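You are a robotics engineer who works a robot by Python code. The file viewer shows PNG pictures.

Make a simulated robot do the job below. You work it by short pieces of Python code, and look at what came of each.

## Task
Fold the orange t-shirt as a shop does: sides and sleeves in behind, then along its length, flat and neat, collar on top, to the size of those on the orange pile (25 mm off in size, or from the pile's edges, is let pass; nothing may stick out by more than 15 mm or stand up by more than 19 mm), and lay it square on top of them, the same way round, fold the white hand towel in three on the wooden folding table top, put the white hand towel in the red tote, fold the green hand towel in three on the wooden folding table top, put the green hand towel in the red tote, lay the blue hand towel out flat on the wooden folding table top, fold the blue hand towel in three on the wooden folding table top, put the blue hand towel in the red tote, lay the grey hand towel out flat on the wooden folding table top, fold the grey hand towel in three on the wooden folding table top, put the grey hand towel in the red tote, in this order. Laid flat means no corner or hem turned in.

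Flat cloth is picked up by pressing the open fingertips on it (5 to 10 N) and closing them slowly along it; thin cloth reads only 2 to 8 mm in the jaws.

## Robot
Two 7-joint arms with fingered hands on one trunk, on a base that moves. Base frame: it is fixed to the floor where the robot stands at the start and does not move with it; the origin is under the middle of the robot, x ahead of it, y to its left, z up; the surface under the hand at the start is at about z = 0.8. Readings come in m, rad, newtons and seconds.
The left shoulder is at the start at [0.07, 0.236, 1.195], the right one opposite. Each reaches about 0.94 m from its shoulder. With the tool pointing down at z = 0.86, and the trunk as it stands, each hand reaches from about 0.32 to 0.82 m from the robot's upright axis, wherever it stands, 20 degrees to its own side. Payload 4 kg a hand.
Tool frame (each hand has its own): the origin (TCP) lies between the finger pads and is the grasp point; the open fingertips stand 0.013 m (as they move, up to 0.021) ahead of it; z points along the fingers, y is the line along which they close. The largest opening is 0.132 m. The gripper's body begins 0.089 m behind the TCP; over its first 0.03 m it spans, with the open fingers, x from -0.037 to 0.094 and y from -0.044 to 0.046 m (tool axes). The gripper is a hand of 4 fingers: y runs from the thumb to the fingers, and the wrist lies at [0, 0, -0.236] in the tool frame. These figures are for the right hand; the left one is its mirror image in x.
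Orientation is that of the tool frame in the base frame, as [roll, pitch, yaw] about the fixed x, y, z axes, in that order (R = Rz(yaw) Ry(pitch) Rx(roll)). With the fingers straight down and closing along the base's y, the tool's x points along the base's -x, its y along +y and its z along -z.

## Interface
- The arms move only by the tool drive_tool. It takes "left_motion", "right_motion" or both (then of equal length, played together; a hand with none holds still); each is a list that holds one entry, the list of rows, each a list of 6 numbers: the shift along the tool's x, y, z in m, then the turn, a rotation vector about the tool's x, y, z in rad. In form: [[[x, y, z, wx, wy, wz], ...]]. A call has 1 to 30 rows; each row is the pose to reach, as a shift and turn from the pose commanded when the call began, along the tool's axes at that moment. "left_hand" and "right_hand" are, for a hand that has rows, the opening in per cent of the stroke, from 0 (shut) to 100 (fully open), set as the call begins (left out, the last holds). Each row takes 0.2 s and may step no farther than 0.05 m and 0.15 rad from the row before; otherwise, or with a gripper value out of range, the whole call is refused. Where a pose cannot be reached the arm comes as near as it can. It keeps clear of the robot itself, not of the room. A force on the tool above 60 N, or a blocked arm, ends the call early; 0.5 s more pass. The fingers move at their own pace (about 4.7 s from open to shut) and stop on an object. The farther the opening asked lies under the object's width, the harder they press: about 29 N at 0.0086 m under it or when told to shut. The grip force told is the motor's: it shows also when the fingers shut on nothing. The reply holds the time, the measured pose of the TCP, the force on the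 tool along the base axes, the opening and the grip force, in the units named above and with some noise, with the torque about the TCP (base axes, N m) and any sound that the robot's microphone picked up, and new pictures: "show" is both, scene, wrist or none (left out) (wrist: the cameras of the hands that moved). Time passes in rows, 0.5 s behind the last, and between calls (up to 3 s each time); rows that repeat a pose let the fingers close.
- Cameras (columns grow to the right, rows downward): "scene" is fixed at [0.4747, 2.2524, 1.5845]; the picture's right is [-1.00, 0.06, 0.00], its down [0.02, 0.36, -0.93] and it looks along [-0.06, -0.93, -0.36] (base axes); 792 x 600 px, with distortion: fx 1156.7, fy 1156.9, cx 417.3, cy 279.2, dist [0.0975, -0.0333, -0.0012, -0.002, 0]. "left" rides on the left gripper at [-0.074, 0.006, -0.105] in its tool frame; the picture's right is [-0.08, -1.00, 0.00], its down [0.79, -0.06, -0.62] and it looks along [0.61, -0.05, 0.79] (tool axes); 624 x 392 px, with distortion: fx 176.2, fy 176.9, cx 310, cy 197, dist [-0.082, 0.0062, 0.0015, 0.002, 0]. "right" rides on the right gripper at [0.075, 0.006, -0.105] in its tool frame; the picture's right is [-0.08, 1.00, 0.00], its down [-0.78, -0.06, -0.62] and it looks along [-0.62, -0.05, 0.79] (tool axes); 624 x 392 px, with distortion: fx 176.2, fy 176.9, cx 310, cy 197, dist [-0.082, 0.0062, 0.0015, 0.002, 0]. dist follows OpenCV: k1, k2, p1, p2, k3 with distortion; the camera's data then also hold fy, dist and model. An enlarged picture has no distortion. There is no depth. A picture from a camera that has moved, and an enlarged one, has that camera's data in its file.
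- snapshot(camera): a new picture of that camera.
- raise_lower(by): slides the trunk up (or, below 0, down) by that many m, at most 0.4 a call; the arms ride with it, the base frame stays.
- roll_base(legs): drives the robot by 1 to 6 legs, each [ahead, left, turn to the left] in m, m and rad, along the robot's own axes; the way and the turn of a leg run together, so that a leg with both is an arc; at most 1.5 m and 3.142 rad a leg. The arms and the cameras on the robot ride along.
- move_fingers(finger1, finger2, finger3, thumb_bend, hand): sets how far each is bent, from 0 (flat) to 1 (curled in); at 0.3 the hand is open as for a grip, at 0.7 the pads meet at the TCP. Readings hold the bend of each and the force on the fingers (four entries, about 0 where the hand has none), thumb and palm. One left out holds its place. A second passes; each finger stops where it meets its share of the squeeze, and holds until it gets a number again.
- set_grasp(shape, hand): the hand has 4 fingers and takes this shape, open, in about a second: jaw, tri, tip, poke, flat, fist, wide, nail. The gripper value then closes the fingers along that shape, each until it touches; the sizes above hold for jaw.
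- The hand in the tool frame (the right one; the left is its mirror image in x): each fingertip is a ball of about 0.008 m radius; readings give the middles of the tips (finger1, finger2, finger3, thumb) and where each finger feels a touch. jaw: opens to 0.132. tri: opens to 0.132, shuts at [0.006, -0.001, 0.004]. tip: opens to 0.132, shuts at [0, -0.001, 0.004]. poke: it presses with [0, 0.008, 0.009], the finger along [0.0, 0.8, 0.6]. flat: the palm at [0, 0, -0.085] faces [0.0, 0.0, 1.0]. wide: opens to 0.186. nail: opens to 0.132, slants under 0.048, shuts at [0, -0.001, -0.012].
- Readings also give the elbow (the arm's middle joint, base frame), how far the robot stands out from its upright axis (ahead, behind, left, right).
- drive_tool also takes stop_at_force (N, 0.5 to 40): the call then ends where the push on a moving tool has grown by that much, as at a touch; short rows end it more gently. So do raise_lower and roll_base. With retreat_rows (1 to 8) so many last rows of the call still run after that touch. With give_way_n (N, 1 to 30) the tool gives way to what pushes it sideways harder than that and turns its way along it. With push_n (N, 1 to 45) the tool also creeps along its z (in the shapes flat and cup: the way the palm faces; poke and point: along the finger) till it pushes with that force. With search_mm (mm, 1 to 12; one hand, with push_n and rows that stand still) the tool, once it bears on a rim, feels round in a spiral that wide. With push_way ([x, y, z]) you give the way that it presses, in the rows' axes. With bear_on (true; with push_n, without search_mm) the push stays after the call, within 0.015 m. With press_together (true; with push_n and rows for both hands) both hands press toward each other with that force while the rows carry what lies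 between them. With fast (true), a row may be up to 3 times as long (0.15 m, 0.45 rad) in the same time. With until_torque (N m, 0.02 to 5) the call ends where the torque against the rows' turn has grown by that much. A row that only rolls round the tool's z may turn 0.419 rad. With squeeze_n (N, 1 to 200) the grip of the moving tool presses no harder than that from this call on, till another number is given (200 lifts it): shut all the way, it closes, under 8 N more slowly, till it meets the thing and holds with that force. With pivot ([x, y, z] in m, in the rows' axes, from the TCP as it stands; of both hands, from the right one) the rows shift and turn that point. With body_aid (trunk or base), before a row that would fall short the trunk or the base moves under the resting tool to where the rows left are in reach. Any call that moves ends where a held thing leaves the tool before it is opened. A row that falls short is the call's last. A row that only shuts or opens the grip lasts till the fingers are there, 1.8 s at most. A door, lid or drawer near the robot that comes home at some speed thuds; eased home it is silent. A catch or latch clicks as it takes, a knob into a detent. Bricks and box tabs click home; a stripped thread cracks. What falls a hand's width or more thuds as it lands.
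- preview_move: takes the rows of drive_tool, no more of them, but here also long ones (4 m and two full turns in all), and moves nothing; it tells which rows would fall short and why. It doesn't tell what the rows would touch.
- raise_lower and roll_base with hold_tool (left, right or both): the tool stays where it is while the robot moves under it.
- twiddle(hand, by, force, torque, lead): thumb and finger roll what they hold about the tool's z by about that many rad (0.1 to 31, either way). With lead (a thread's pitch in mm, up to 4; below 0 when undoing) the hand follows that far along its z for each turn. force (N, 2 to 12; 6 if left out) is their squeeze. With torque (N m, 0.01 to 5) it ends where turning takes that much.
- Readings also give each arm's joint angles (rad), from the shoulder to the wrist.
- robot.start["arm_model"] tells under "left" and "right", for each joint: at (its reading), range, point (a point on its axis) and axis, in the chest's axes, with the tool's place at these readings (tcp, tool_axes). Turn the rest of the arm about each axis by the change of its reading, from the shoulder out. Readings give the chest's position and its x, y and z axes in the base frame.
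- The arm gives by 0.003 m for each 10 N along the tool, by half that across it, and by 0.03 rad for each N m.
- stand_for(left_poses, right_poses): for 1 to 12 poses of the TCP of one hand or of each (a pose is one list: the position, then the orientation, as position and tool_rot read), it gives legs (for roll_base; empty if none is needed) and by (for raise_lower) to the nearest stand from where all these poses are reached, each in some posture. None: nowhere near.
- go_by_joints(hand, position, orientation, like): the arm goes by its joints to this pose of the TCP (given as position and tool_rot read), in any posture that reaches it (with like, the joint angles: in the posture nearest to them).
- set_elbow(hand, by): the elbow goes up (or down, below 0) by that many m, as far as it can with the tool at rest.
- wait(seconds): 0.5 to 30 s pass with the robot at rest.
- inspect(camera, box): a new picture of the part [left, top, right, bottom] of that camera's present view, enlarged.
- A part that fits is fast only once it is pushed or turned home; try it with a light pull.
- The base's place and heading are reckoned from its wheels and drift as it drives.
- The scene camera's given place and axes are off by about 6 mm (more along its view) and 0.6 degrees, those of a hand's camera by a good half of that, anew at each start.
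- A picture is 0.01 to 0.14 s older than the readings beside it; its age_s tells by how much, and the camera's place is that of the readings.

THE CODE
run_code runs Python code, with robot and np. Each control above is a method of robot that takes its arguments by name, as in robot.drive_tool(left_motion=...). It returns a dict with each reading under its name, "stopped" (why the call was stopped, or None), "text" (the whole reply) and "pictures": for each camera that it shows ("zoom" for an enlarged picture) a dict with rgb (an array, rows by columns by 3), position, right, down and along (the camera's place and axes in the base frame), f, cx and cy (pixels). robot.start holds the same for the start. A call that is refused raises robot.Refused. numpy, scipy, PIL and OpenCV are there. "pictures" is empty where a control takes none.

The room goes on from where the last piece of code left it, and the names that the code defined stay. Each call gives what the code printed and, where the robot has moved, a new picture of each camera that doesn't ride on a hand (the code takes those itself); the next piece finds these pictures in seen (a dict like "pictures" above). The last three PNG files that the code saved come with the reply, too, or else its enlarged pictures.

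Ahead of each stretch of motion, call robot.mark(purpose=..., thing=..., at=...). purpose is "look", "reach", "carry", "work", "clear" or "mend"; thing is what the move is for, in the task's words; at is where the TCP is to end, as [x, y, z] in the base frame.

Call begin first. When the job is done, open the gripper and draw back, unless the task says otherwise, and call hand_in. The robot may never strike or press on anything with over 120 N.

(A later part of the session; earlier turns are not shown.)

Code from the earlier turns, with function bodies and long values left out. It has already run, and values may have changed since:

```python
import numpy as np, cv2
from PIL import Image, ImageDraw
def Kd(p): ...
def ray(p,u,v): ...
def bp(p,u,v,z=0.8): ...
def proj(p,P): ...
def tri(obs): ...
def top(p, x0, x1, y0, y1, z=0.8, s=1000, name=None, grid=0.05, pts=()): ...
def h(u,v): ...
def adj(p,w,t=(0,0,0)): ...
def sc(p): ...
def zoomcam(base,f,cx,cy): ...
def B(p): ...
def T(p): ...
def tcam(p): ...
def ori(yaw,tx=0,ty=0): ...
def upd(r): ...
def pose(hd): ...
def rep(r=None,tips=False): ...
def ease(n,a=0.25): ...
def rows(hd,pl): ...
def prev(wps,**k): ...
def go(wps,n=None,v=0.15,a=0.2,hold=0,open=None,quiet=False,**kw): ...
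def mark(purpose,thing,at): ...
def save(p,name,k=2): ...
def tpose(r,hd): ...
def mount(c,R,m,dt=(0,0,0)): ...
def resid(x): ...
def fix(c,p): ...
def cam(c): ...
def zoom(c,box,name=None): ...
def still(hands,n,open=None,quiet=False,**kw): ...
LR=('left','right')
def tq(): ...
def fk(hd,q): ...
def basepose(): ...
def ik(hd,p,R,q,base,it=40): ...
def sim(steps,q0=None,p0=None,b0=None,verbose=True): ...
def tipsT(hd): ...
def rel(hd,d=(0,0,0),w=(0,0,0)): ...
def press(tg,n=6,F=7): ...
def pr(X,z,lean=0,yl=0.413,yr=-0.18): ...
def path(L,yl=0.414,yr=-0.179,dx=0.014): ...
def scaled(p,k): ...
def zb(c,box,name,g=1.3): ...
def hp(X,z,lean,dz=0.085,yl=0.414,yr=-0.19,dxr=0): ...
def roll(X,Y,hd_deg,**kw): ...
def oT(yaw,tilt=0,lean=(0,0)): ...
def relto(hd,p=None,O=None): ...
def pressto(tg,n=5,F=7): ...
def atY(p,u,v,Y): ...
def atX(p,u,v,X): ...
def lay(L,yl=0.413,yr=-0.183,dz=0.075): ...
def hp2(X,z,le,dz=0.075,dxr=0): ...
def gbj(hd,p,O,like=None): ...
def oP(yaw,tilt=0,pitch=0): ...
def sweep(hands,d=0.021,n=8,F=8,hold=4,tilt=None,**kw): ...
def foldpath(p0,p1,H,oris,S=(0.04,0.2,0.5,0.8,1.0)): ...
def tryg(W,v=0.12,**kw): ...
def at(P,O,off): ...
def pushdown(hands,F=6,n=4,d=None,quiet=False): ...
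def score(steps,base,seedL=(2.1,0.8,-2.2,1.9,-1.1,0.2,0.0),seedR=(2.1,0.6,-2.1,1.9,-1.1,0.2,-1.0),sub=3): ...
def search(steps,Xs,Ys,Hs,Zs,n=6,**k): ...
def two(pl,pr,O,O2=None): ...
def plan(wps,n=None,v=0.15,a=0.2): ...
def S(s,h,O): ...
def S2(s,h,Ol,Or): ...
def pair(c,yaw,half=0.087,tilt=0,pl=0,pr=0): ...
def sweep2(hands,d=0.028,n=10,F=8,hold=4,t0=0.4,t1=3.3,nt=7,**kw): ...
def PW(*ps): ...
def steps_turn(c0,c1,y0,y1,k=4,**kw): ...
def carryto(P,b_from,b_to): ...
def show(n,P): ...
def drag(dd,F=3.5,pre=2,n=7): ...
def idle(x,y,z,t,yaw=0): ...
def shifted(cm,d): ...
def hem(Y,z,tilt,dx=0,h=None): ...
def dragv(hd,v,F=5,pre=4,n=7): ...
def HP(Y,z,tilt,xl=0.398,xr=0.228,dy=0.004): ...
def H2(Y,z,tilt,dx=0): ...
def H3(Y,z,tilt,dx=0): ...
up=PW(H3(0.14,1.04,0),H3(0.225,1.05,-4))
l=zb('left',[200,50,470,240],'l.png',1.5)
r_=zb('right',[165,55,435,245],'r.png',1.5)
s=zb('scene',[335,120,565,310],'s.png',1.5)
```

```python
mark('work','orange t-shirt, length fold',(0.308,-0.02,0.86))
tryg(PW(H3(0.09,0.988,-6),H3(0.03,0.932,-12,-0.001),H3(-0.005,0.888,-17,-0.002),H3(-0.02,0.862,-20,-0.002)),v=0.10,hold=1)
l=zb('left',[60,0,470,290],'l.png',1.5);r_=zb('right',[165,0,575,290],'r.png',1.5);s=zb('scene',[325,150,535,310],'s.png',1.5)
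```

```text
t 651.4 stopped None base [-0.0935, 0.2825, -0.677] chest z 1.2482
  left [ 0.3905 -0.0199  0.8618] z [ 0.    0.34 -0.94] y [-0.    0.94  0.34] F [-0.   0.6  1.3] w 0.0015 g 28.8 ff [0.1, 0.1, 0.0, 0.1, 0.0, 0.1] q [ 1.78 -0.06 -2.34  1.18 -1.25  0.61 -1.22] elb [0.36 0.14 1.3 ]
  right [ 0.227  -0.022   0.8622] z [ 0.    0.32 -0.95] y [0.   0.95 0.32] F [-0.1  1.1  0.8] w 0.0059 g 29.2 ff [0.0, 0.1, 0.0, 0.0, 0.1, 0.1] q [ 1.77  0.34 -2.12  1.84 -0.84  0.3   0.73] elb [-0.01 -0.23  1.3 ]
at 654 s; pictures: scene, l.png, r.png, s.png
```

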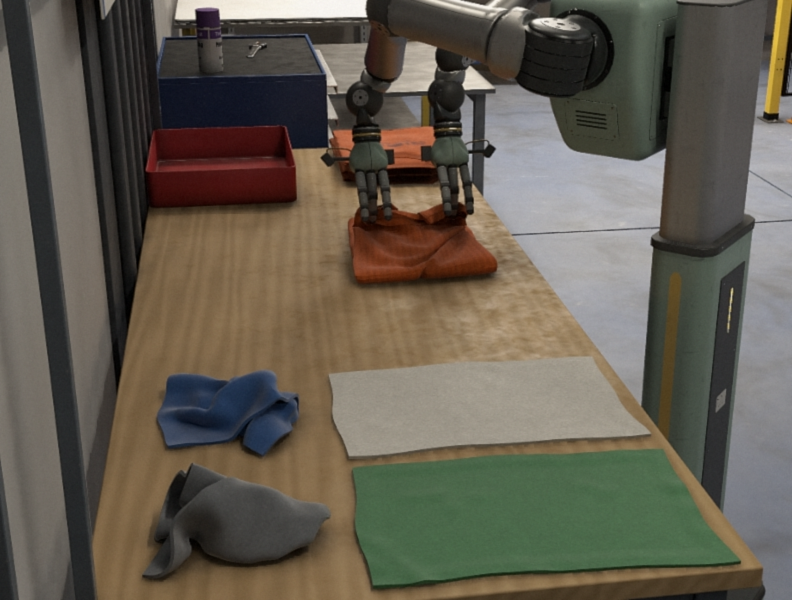

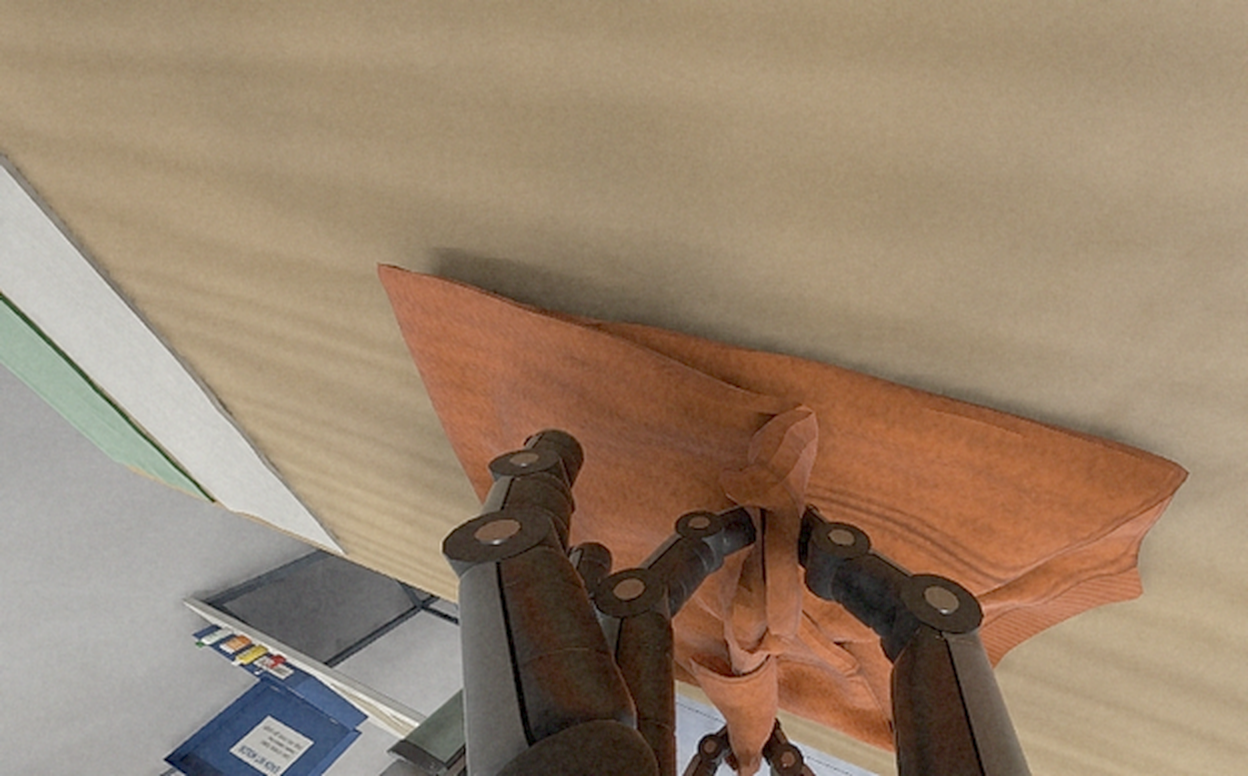

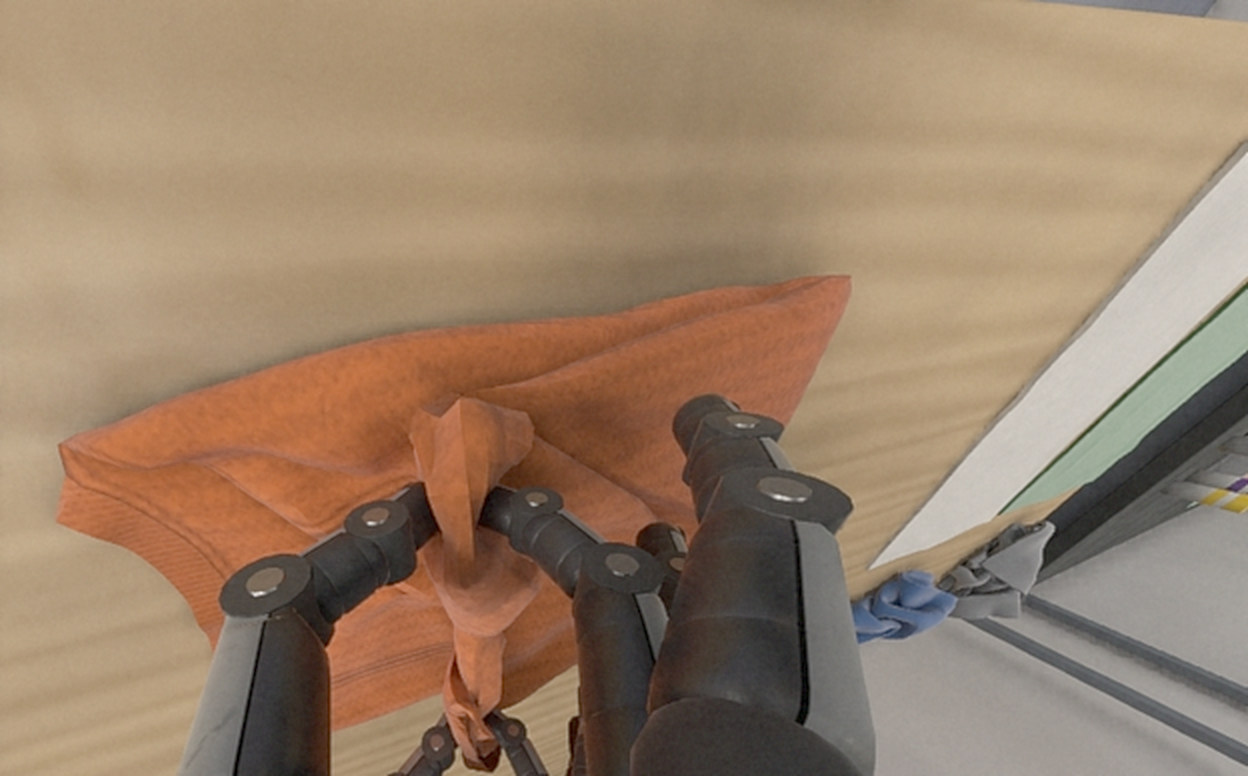

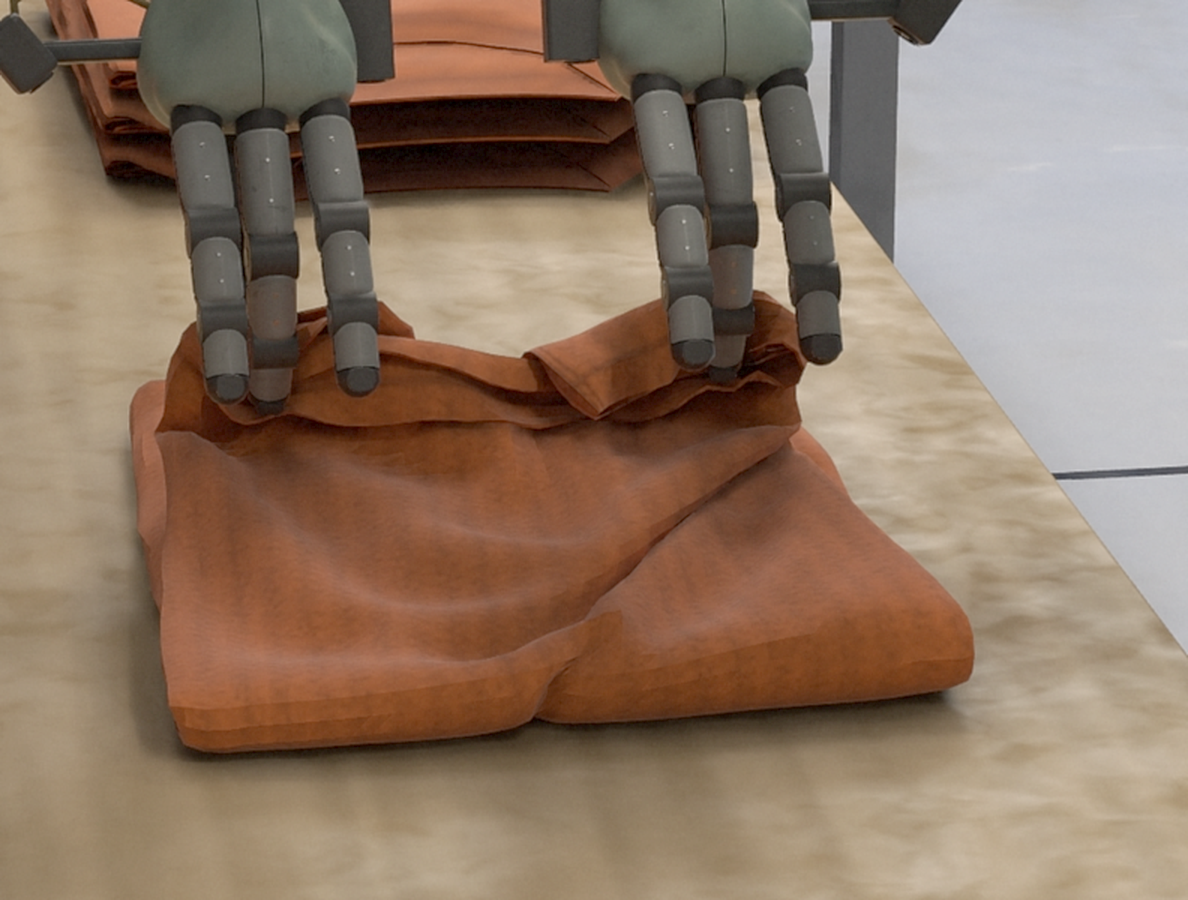

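```python
mark('clear','orange t-shirt, length fold',(0.308,-0.11,0.85))
def H4(Y,z,tilt): return {'left':(np.array([0.390,Y+0.001,z]),oP(0,tilt)),'right':(np.array([0.227,Y-0.001,z+0.002]),oP(0,tilt))}
seq=[H4(-0.022,0.855,-20),H4(-0.023,0.850,-19),H4(-0.024,0.848,-17),H4(-0.027,0.847,-15),H4(-0.036,0.846,-12),H4(-0.048,0.845,-9),H4(-0.061,0.844,-6),H4(-0.075,0.843,-4),H4(-0.089,0.843,-3),H4(-0.102,0.843,-3),H4(-0.113,0.845,-3),H4(-0.120,0.853,-3)]
A={h+'_motion':[[relto(h,*q[h]) for q in seq]] for h in LR}
print(robot.preview_move(**A)['text'][:200])
upd(robot.drive_tool(**A,left_hand=25,right_hand=25));rep()
tryg(PW(H4(-0.115,0.89,-2),H4(0.0,0.95,0),HP(0.12,0.97,2,0.395,0.235,0)),v=0.18,open=45)
l=zb('left',[170,50,500,260],'l.png',1.5);r_=zb('right',[130,45,460,255],'r.png',1.5);s=zb('scene',[325,150,535,310],'s.png',1.5)
```

```text
every row is in reach
left fingertips at the last pose, as now bent (base frame): [[0.415, -0.002, 0.853], [0.398, -0.068, 0.849], [0.369, -0.006, 0.853], [0.399, -0.087, 0.85]]
right fingertips at th
t 657.9 stopped None base [-0.0935, 0.2825, -0.675] chest z 1.2483
  left [ 0.3893 -0.118   0.8533] z [-0.    0.06 -1.  ] y [-0.    1.    0.06] F [0.3 0.6 1.1] w 0.0341 g 0.0 ff [0.1, 0.1, 0.1, 0.0, 0.1, 0.0] q [ 1.72 -0.06 -2.23  1.06 -1.09  0.46 -1.21] elb [0.36 0.14 1.28]
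  right [ 0.2268 -0.1204  0.854 ] z [-0.    0.06 -1.  ] y [-0.    1.    0.06] F [ 0.4  0.6 -0.1] w 0.0341 g 0.1 ff [0.1, 0.1, 0.0, 0.0, 0.0, 0.0] q [ 1.85  0.31 -2.23  1.77 -0.93  0.2   0.66] elb [-0.   -0.22  1.32]
t 661.4 stopped None base [-0.0935, 0.2825, -0.675] chest z 1.2491
  left [0.3962 0.1204 0.9684] z [-0.   -0.03 -1.  ] y [ 0.    1.   -0.03] F [ 0.1 -0.   0.9] w 0.0587 g 0.1 ff [0.1, 0.1, 0.1, 0.0, 0.1, 0.1] q [ 2.09  0.74 -2.11  2.16 -1.19  0.19 -1.01] elb [0.47 0.39 1.37]
  right [0.2361 0.1208 0.9702] z [-0.   -0.03 -1.  ] y [ 0.    1.   -0.03] F [0.2 0.1 0. ] w 0.0585 g 0.1 ff [0.1, 0.0, 0.1, 0.0, 0.0, 0.1] q [ 2.04 -0.12 -1.82  1.99 -1.13  0.29  1.34] elb [ 0.09 -0.09  1.39]
at 661 s; pictures: scene, l.png, r.png, s.png
```

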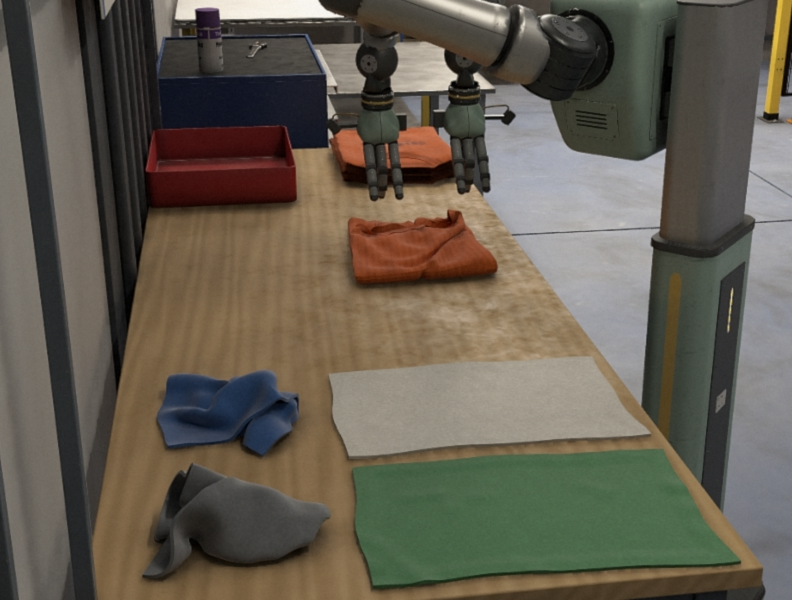

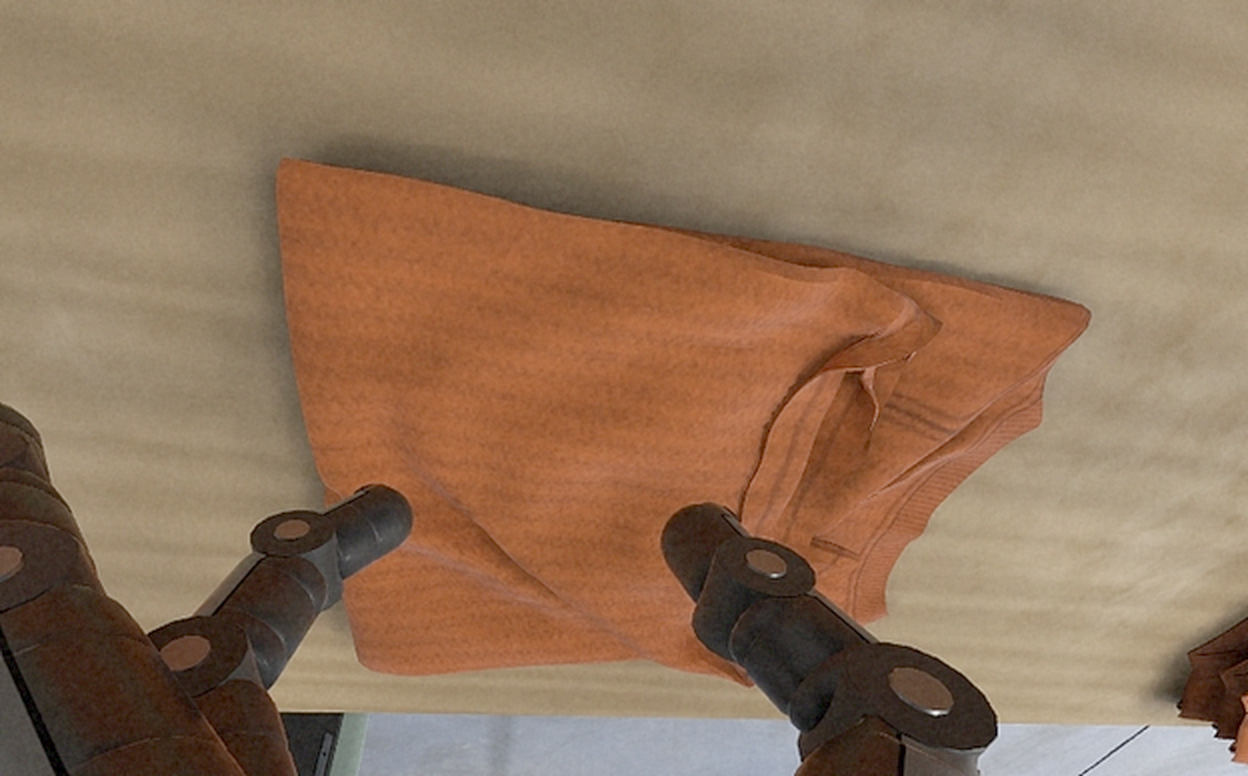

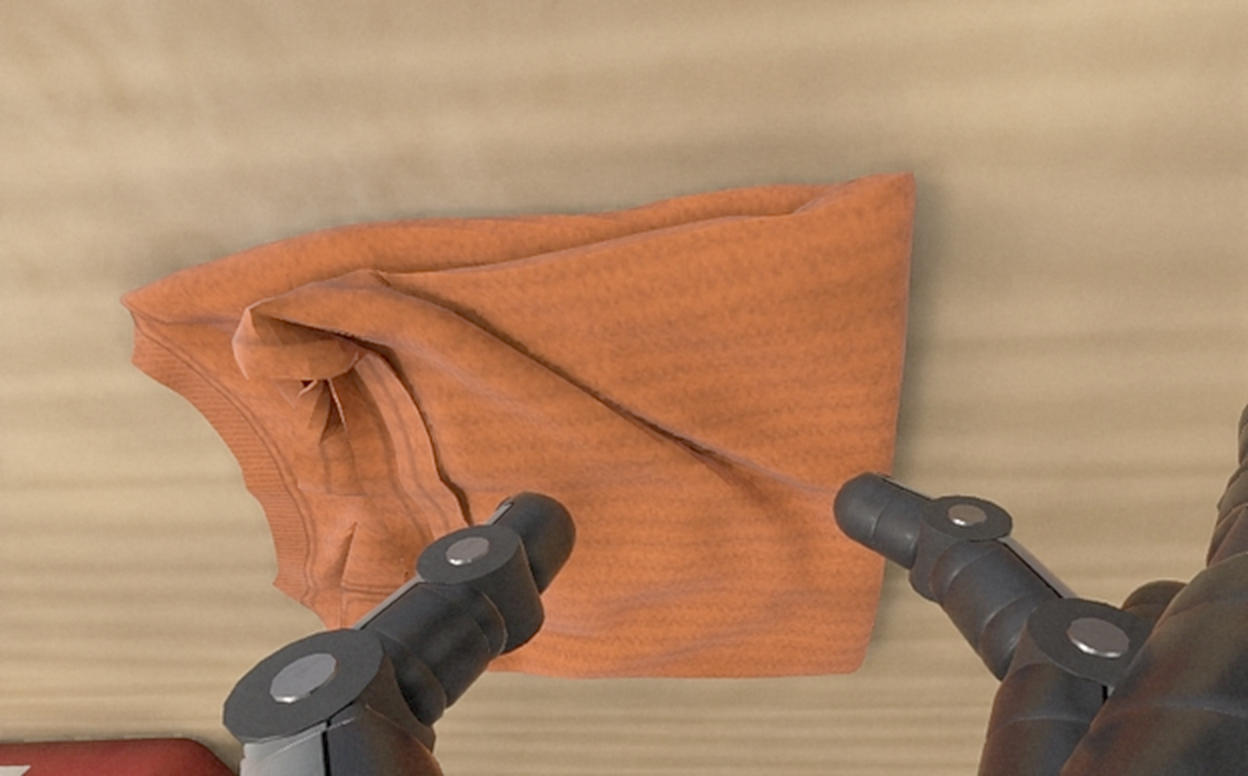

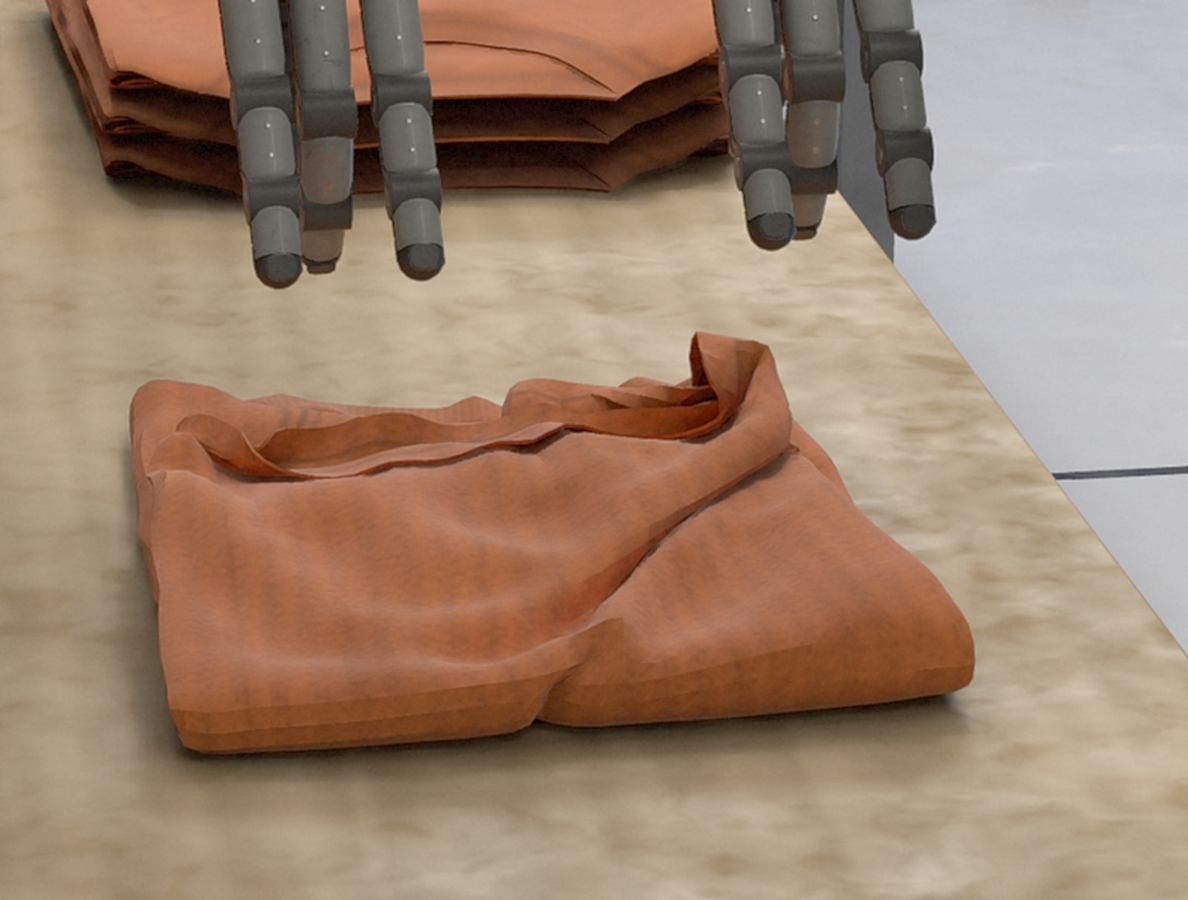

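```python
top(l,0.12,0.50,-0.22,0.30,0.818,2000,'a.png');top(r_,0.12,0.50,-0.22,0.30,0.818,2000,'b.png')
print('far corner',tri([(l,281,160),(r_,860,672)]),tri([(l,281,160),(s,172,712)]))
print('near corner',tri([(l,360,665),(r_,914,174)]),tri([(r_,914,174),(s,973,655)]))
print('curl',tri([(r_,248,308),(s,697,334)]))
```

```text
far corner (array([0.45412057, 0.20807736, 0.82303203]), [np.float64(0.0023024352844759864), np.float64(0.0023024352844760233)]) (array([0.45878524, 0.20977891, 0.82387268]), [np.float64(0.004664028760899342), np.float64(0.00466402876089916)])
near corner (array([0.18290779, 0.20262581, 0.82494635]), [np.float64(0.004583911585411657), np.float64(0.00458391158541173)]) (array([0.18715052, 0.19711668, 0.82396954]), [np.float64(0.004424889128916435), np.float64(0.0044248891289164925)])
curl (array([ 0.22055235, -0.06943764,  0.84862556]), [np.float64(0.017238494824649297), np.float64(0.017238494824649227)])
at 661 s; pictures: a.png, b.png
```

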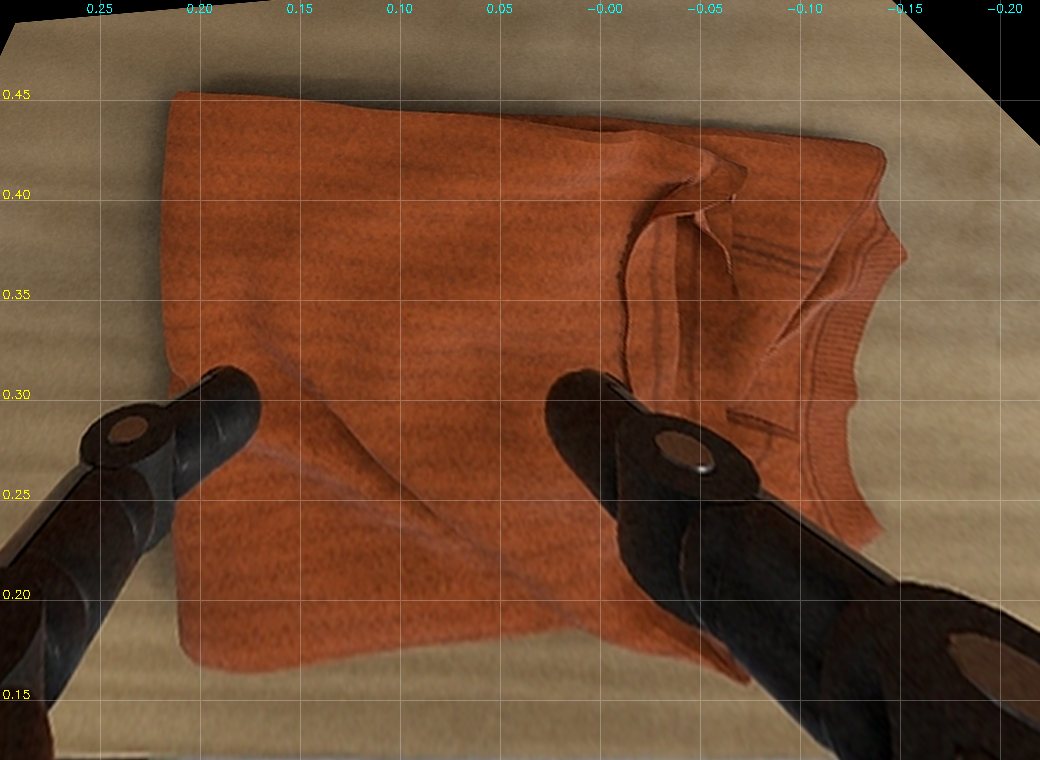

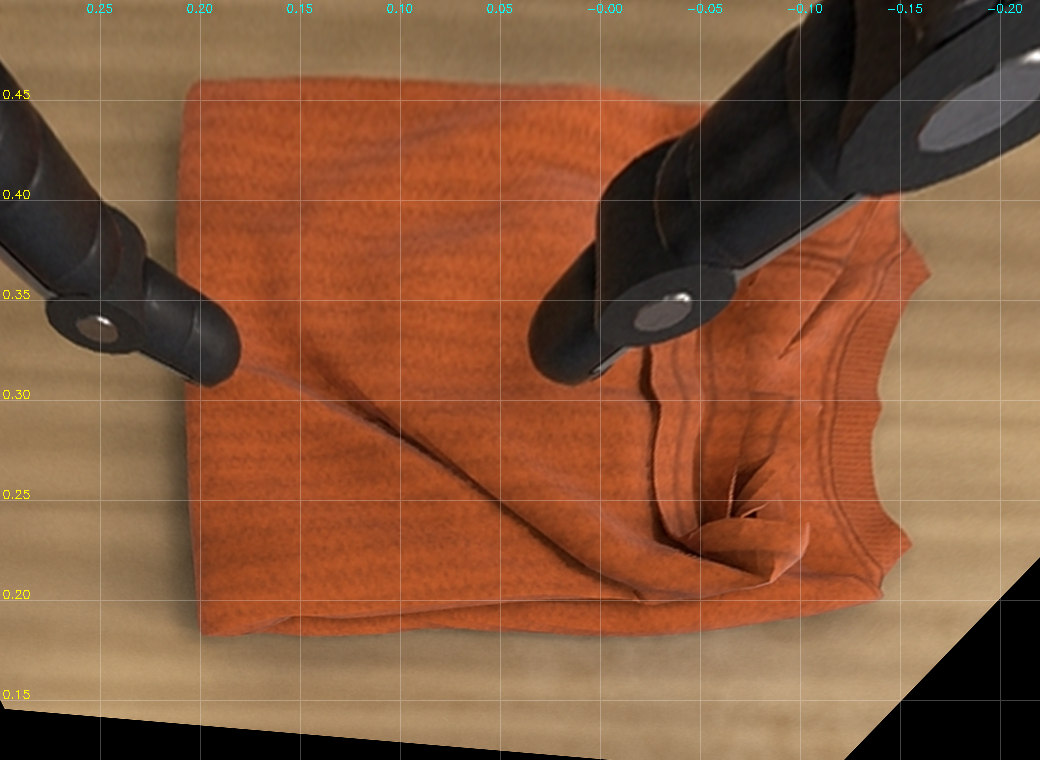

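```python
def FP(z,tilt,yl=0.195,yr=0.184): return {'left':(np.array([0.399,yl,z]),oP(0,tilt)),'right':(np.array([0.238,yr,z]),oP(0,tilt))}
mark('reach','orange t-shirt, folded',(0.3185,0.19,0.82))
tryg(PW(FP(0.90,4.5,0.19,0.18),FP(0.858,4.8)),v=0.14,open=43,hold=1);print(tipsT('left')[[1,3]].round(3),tipsT('right')[[1,3]].round(3))
L0=cam('left');R0=cam('right')
top(L0,0.34,0.48,0.12,0.26,0.815,4000,'a.png',0.01);top(R0,0.16,0.30,0.12,0.26,0.815,4000,'b.png',0.01)
Image.fromarray(np.hstack([np.array(Image.open('a.png')),np.array(Image.open('b.png'))])).save('a.png')
```

```text
t 663.8 stopped None base [-0.0935, 0.2825, -0.675] chest z 1.2503
  left [0.3988 0.1943 0.8581] z [ 0.   -0.09 -1.  ] y [-0.    1.   -0.09] F [-0.1  0.   1.1] w 0.0561 g 0.1 ff [0.1, 0.0, 0.1, 0.1, 0.0, 0.0] q [ 1.8   1.   -2.16  2.26 -1.1  -0.18 -1.19] elb [0.49 0.46 1.28]
  right [0.2373 0.1836 0.8577] z [ 0.   -0.09 -1.  ] y [-0.    1.   -0.09] F [0.2 0.3 0.1] w 0.0572 g 0.1 ff [0.0, 0.0, 0.0, 0.1, 0.1, 0.1] q [ 1.78 -0.4  -1.96  1.82 -1.16  0.06  1.42] elb [ 0.15 -0.02  1.3 ]
[[0.398 0.23  0.849]
 [0.399 0.156 0.858]] [[0.237 0.22  0.849]
 [0.237 0.145 0.858]]
at 664 s; pictures: scene, b.png, a.png
```

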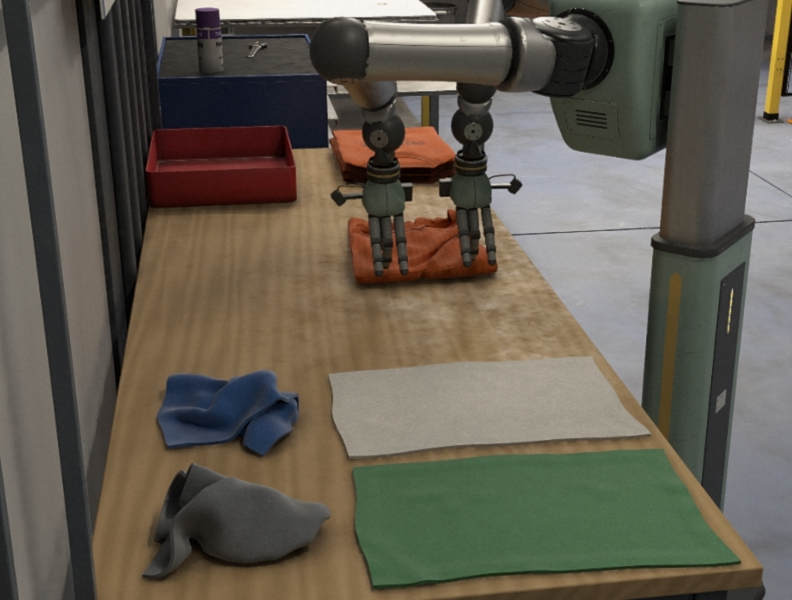

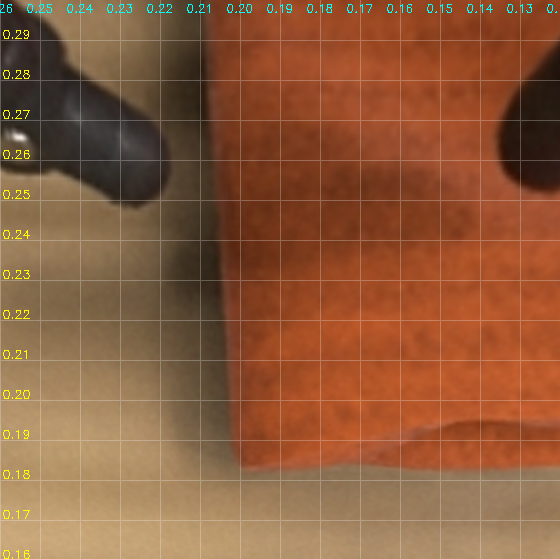

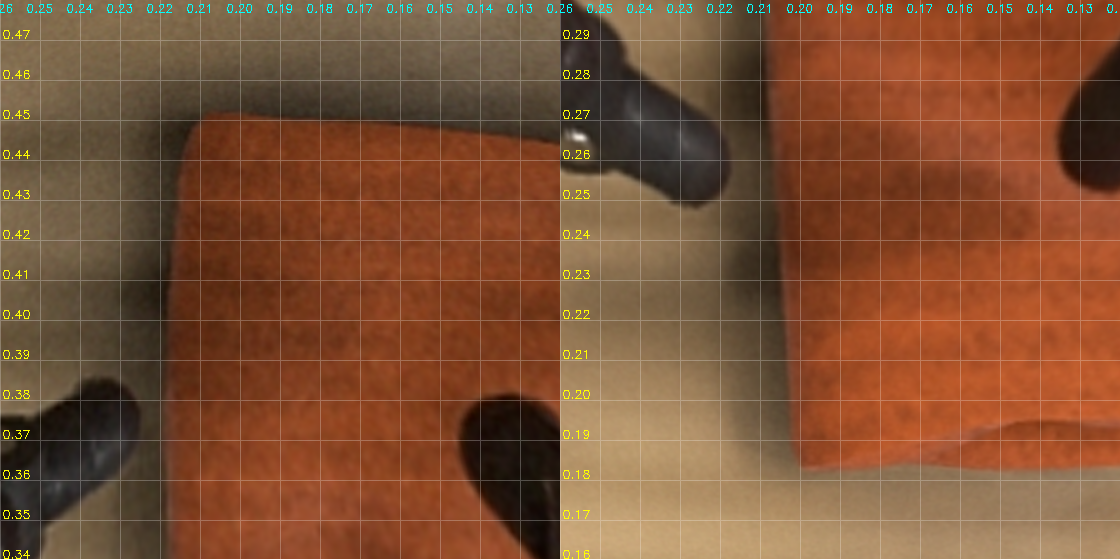

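```python
tg=FP(0.826,5.2,0.197,0.1845)
go({h:[tg[h]] for h in LR},v=0.08,quiet=True)
pressto({h:(None,tg[h][1]) for h in LR},7,7)
l=zb('left',[215,110,405,250],'l.png',1.5);r_=zb('right',[215,105,405,245],'r.png',1.5)
```

```text
t 667.0 stopped None base [-0.0935, 0.2825, -0.675] chest z 1.2537
  left [0.3986 0.1963 0.8193] z [-0.   -0.09 -1.  ] y [-0.    1.   -0.09] F [0.1 0.5 2.7] w 0.0563 g 0.1 ff [0.1, 0.1, 0.0, 0.0, 0.0, 0.1] q [ 1.7   0.98 -2.19  2.18 -1.01 -0.25 -1.26] elb [0.49 0.46 1.26]
  right [0.2383 0.1834 0.8158] z [ 0.   -0.09 -1.  ] y [-0.    1.   -0.09] F [-0.   0.8  5.2] w 0.0572 g 0.0 ff [0.1, 0.1, 0.1, 0.1, 0.0, 0.0] q [ 1.63 -0.41 -2.02  1.73 -1.18 -0.04  1.35] elb [ 0.15 -0.02  1.26]
   left tool torque [ 0.08  0.06 -0.  ] tool F [-0.1  0.2 -2.7]
   right tool torque [0.23 0.02 0.02] tool F [ 0.   0.3 -5.3]
at 667 s; pictures: scene, l.png, r.png
```

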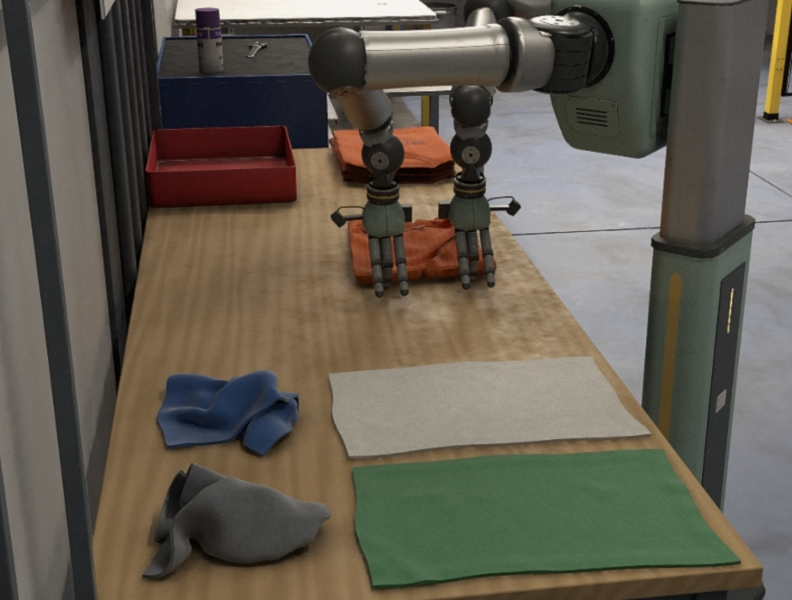

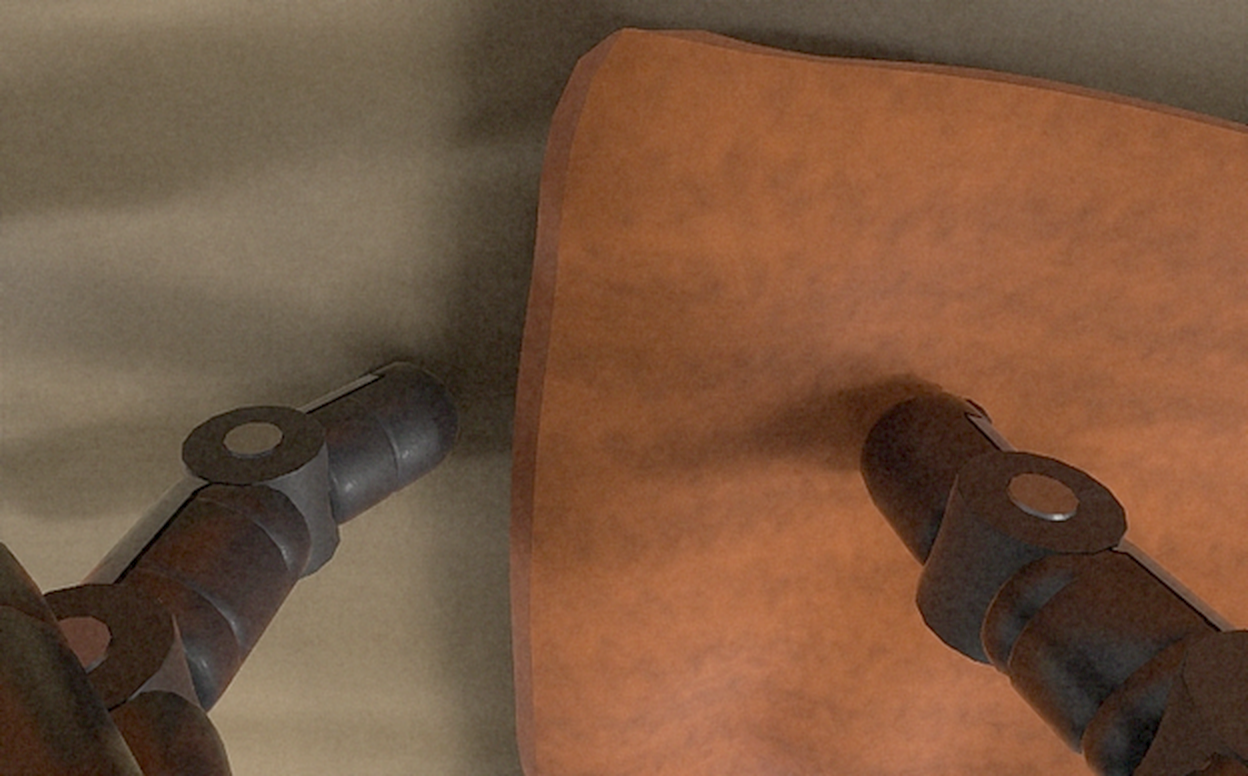

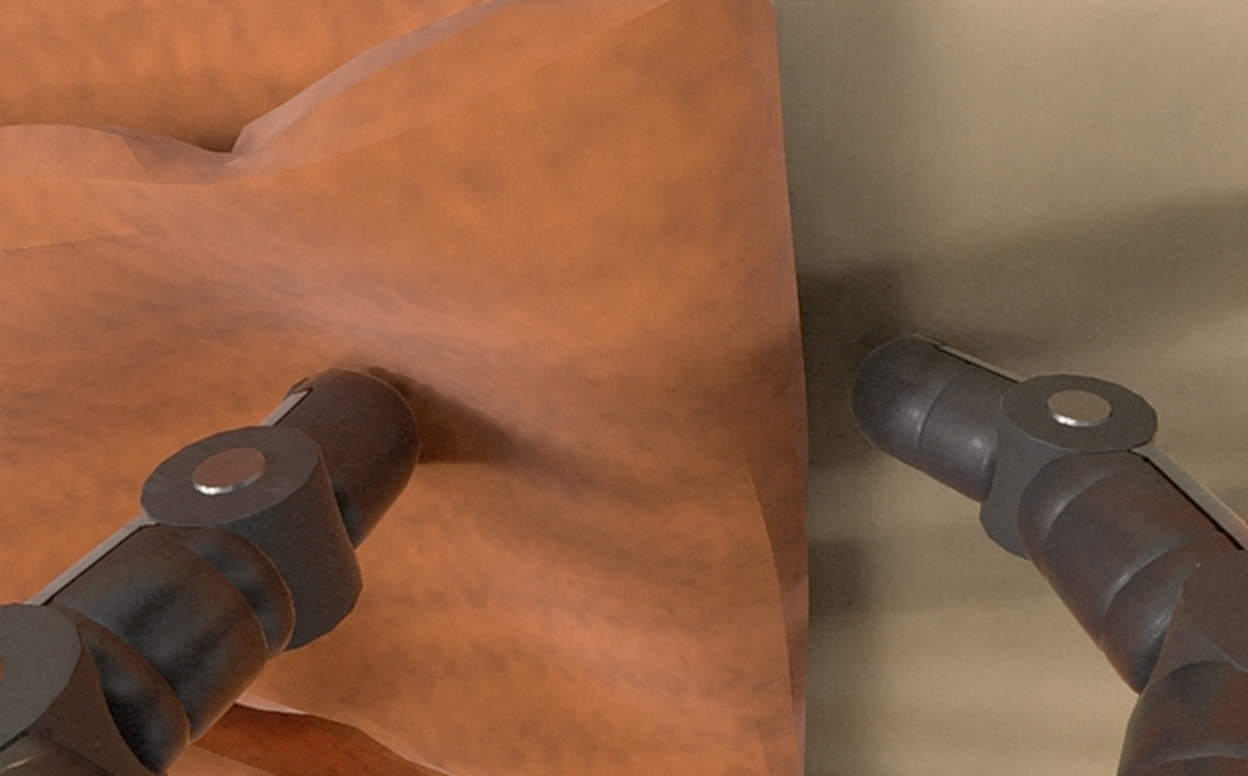

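```python
sweep2(LR,d=0.026,n=10,F=8,hold=7,t0={'left':0.2,'right':0.8},t1={'left':2.8,'right':3.3},nt=7)
l=zb('left',[215,110,405,250],'l.png',1.5);r_=zb('right',[215,105,405,245],'r.png',1.5);s=zb('scene',[325,170,535,320],'s.png',1.5)
```

```text
t 671.4 stopped None base [-0.0935, 0.2825, -0.675] chest z 1.2537
  left [0.3981 0.1692 0.8204] z [ 0.   -0.14 -0.99] y [-0.    0.99 -0.14] F [-0.1 -0.1  9.8] w 0.0088 g 28.9 ff [2.5, 0.0, 1.4, 0.0, 0.0, 0.1] q [ 1.68  0.94 -2.16  2.15 -0.98 -0.26 -1.26] elb [0.49 0.44 1.26]
    tips [[-0.0234, 0.0863, 0.0002], [0.0002, 0.0088, 0.0043], [0.0232, 0.087, 0.0001], [0.0003, -0.0113, 0.0012]] [0.16, 0.7, 0.17, 0.67]
  right [0.2383 0.1582 0.817 ] z [ 0.01 -0.14 -0.99] y [-0.    0.99 -0.14] F [0.4 1.  7.9] w 0.0097 g 29.1 ff [2.2, 0.0, 1.0, 0.0, 0.0, 0.0] q [ 1.65 -0.39 -2.04  1.74 -1.2  -0.04  1.34] elb [ 0.15 -0.03  1.26]
    tips [[0.0231, 0.0815, 0.0018], [0.0004, 0.0099, 0.0046], [-0.0235, 0.0863, 0.0008], [0.0004, -0.0116, 0.0006]] [0.22, 0.69, 0.17, 0.67]
at 671 s; pictures: scene, l.png, r.png, s.png
```

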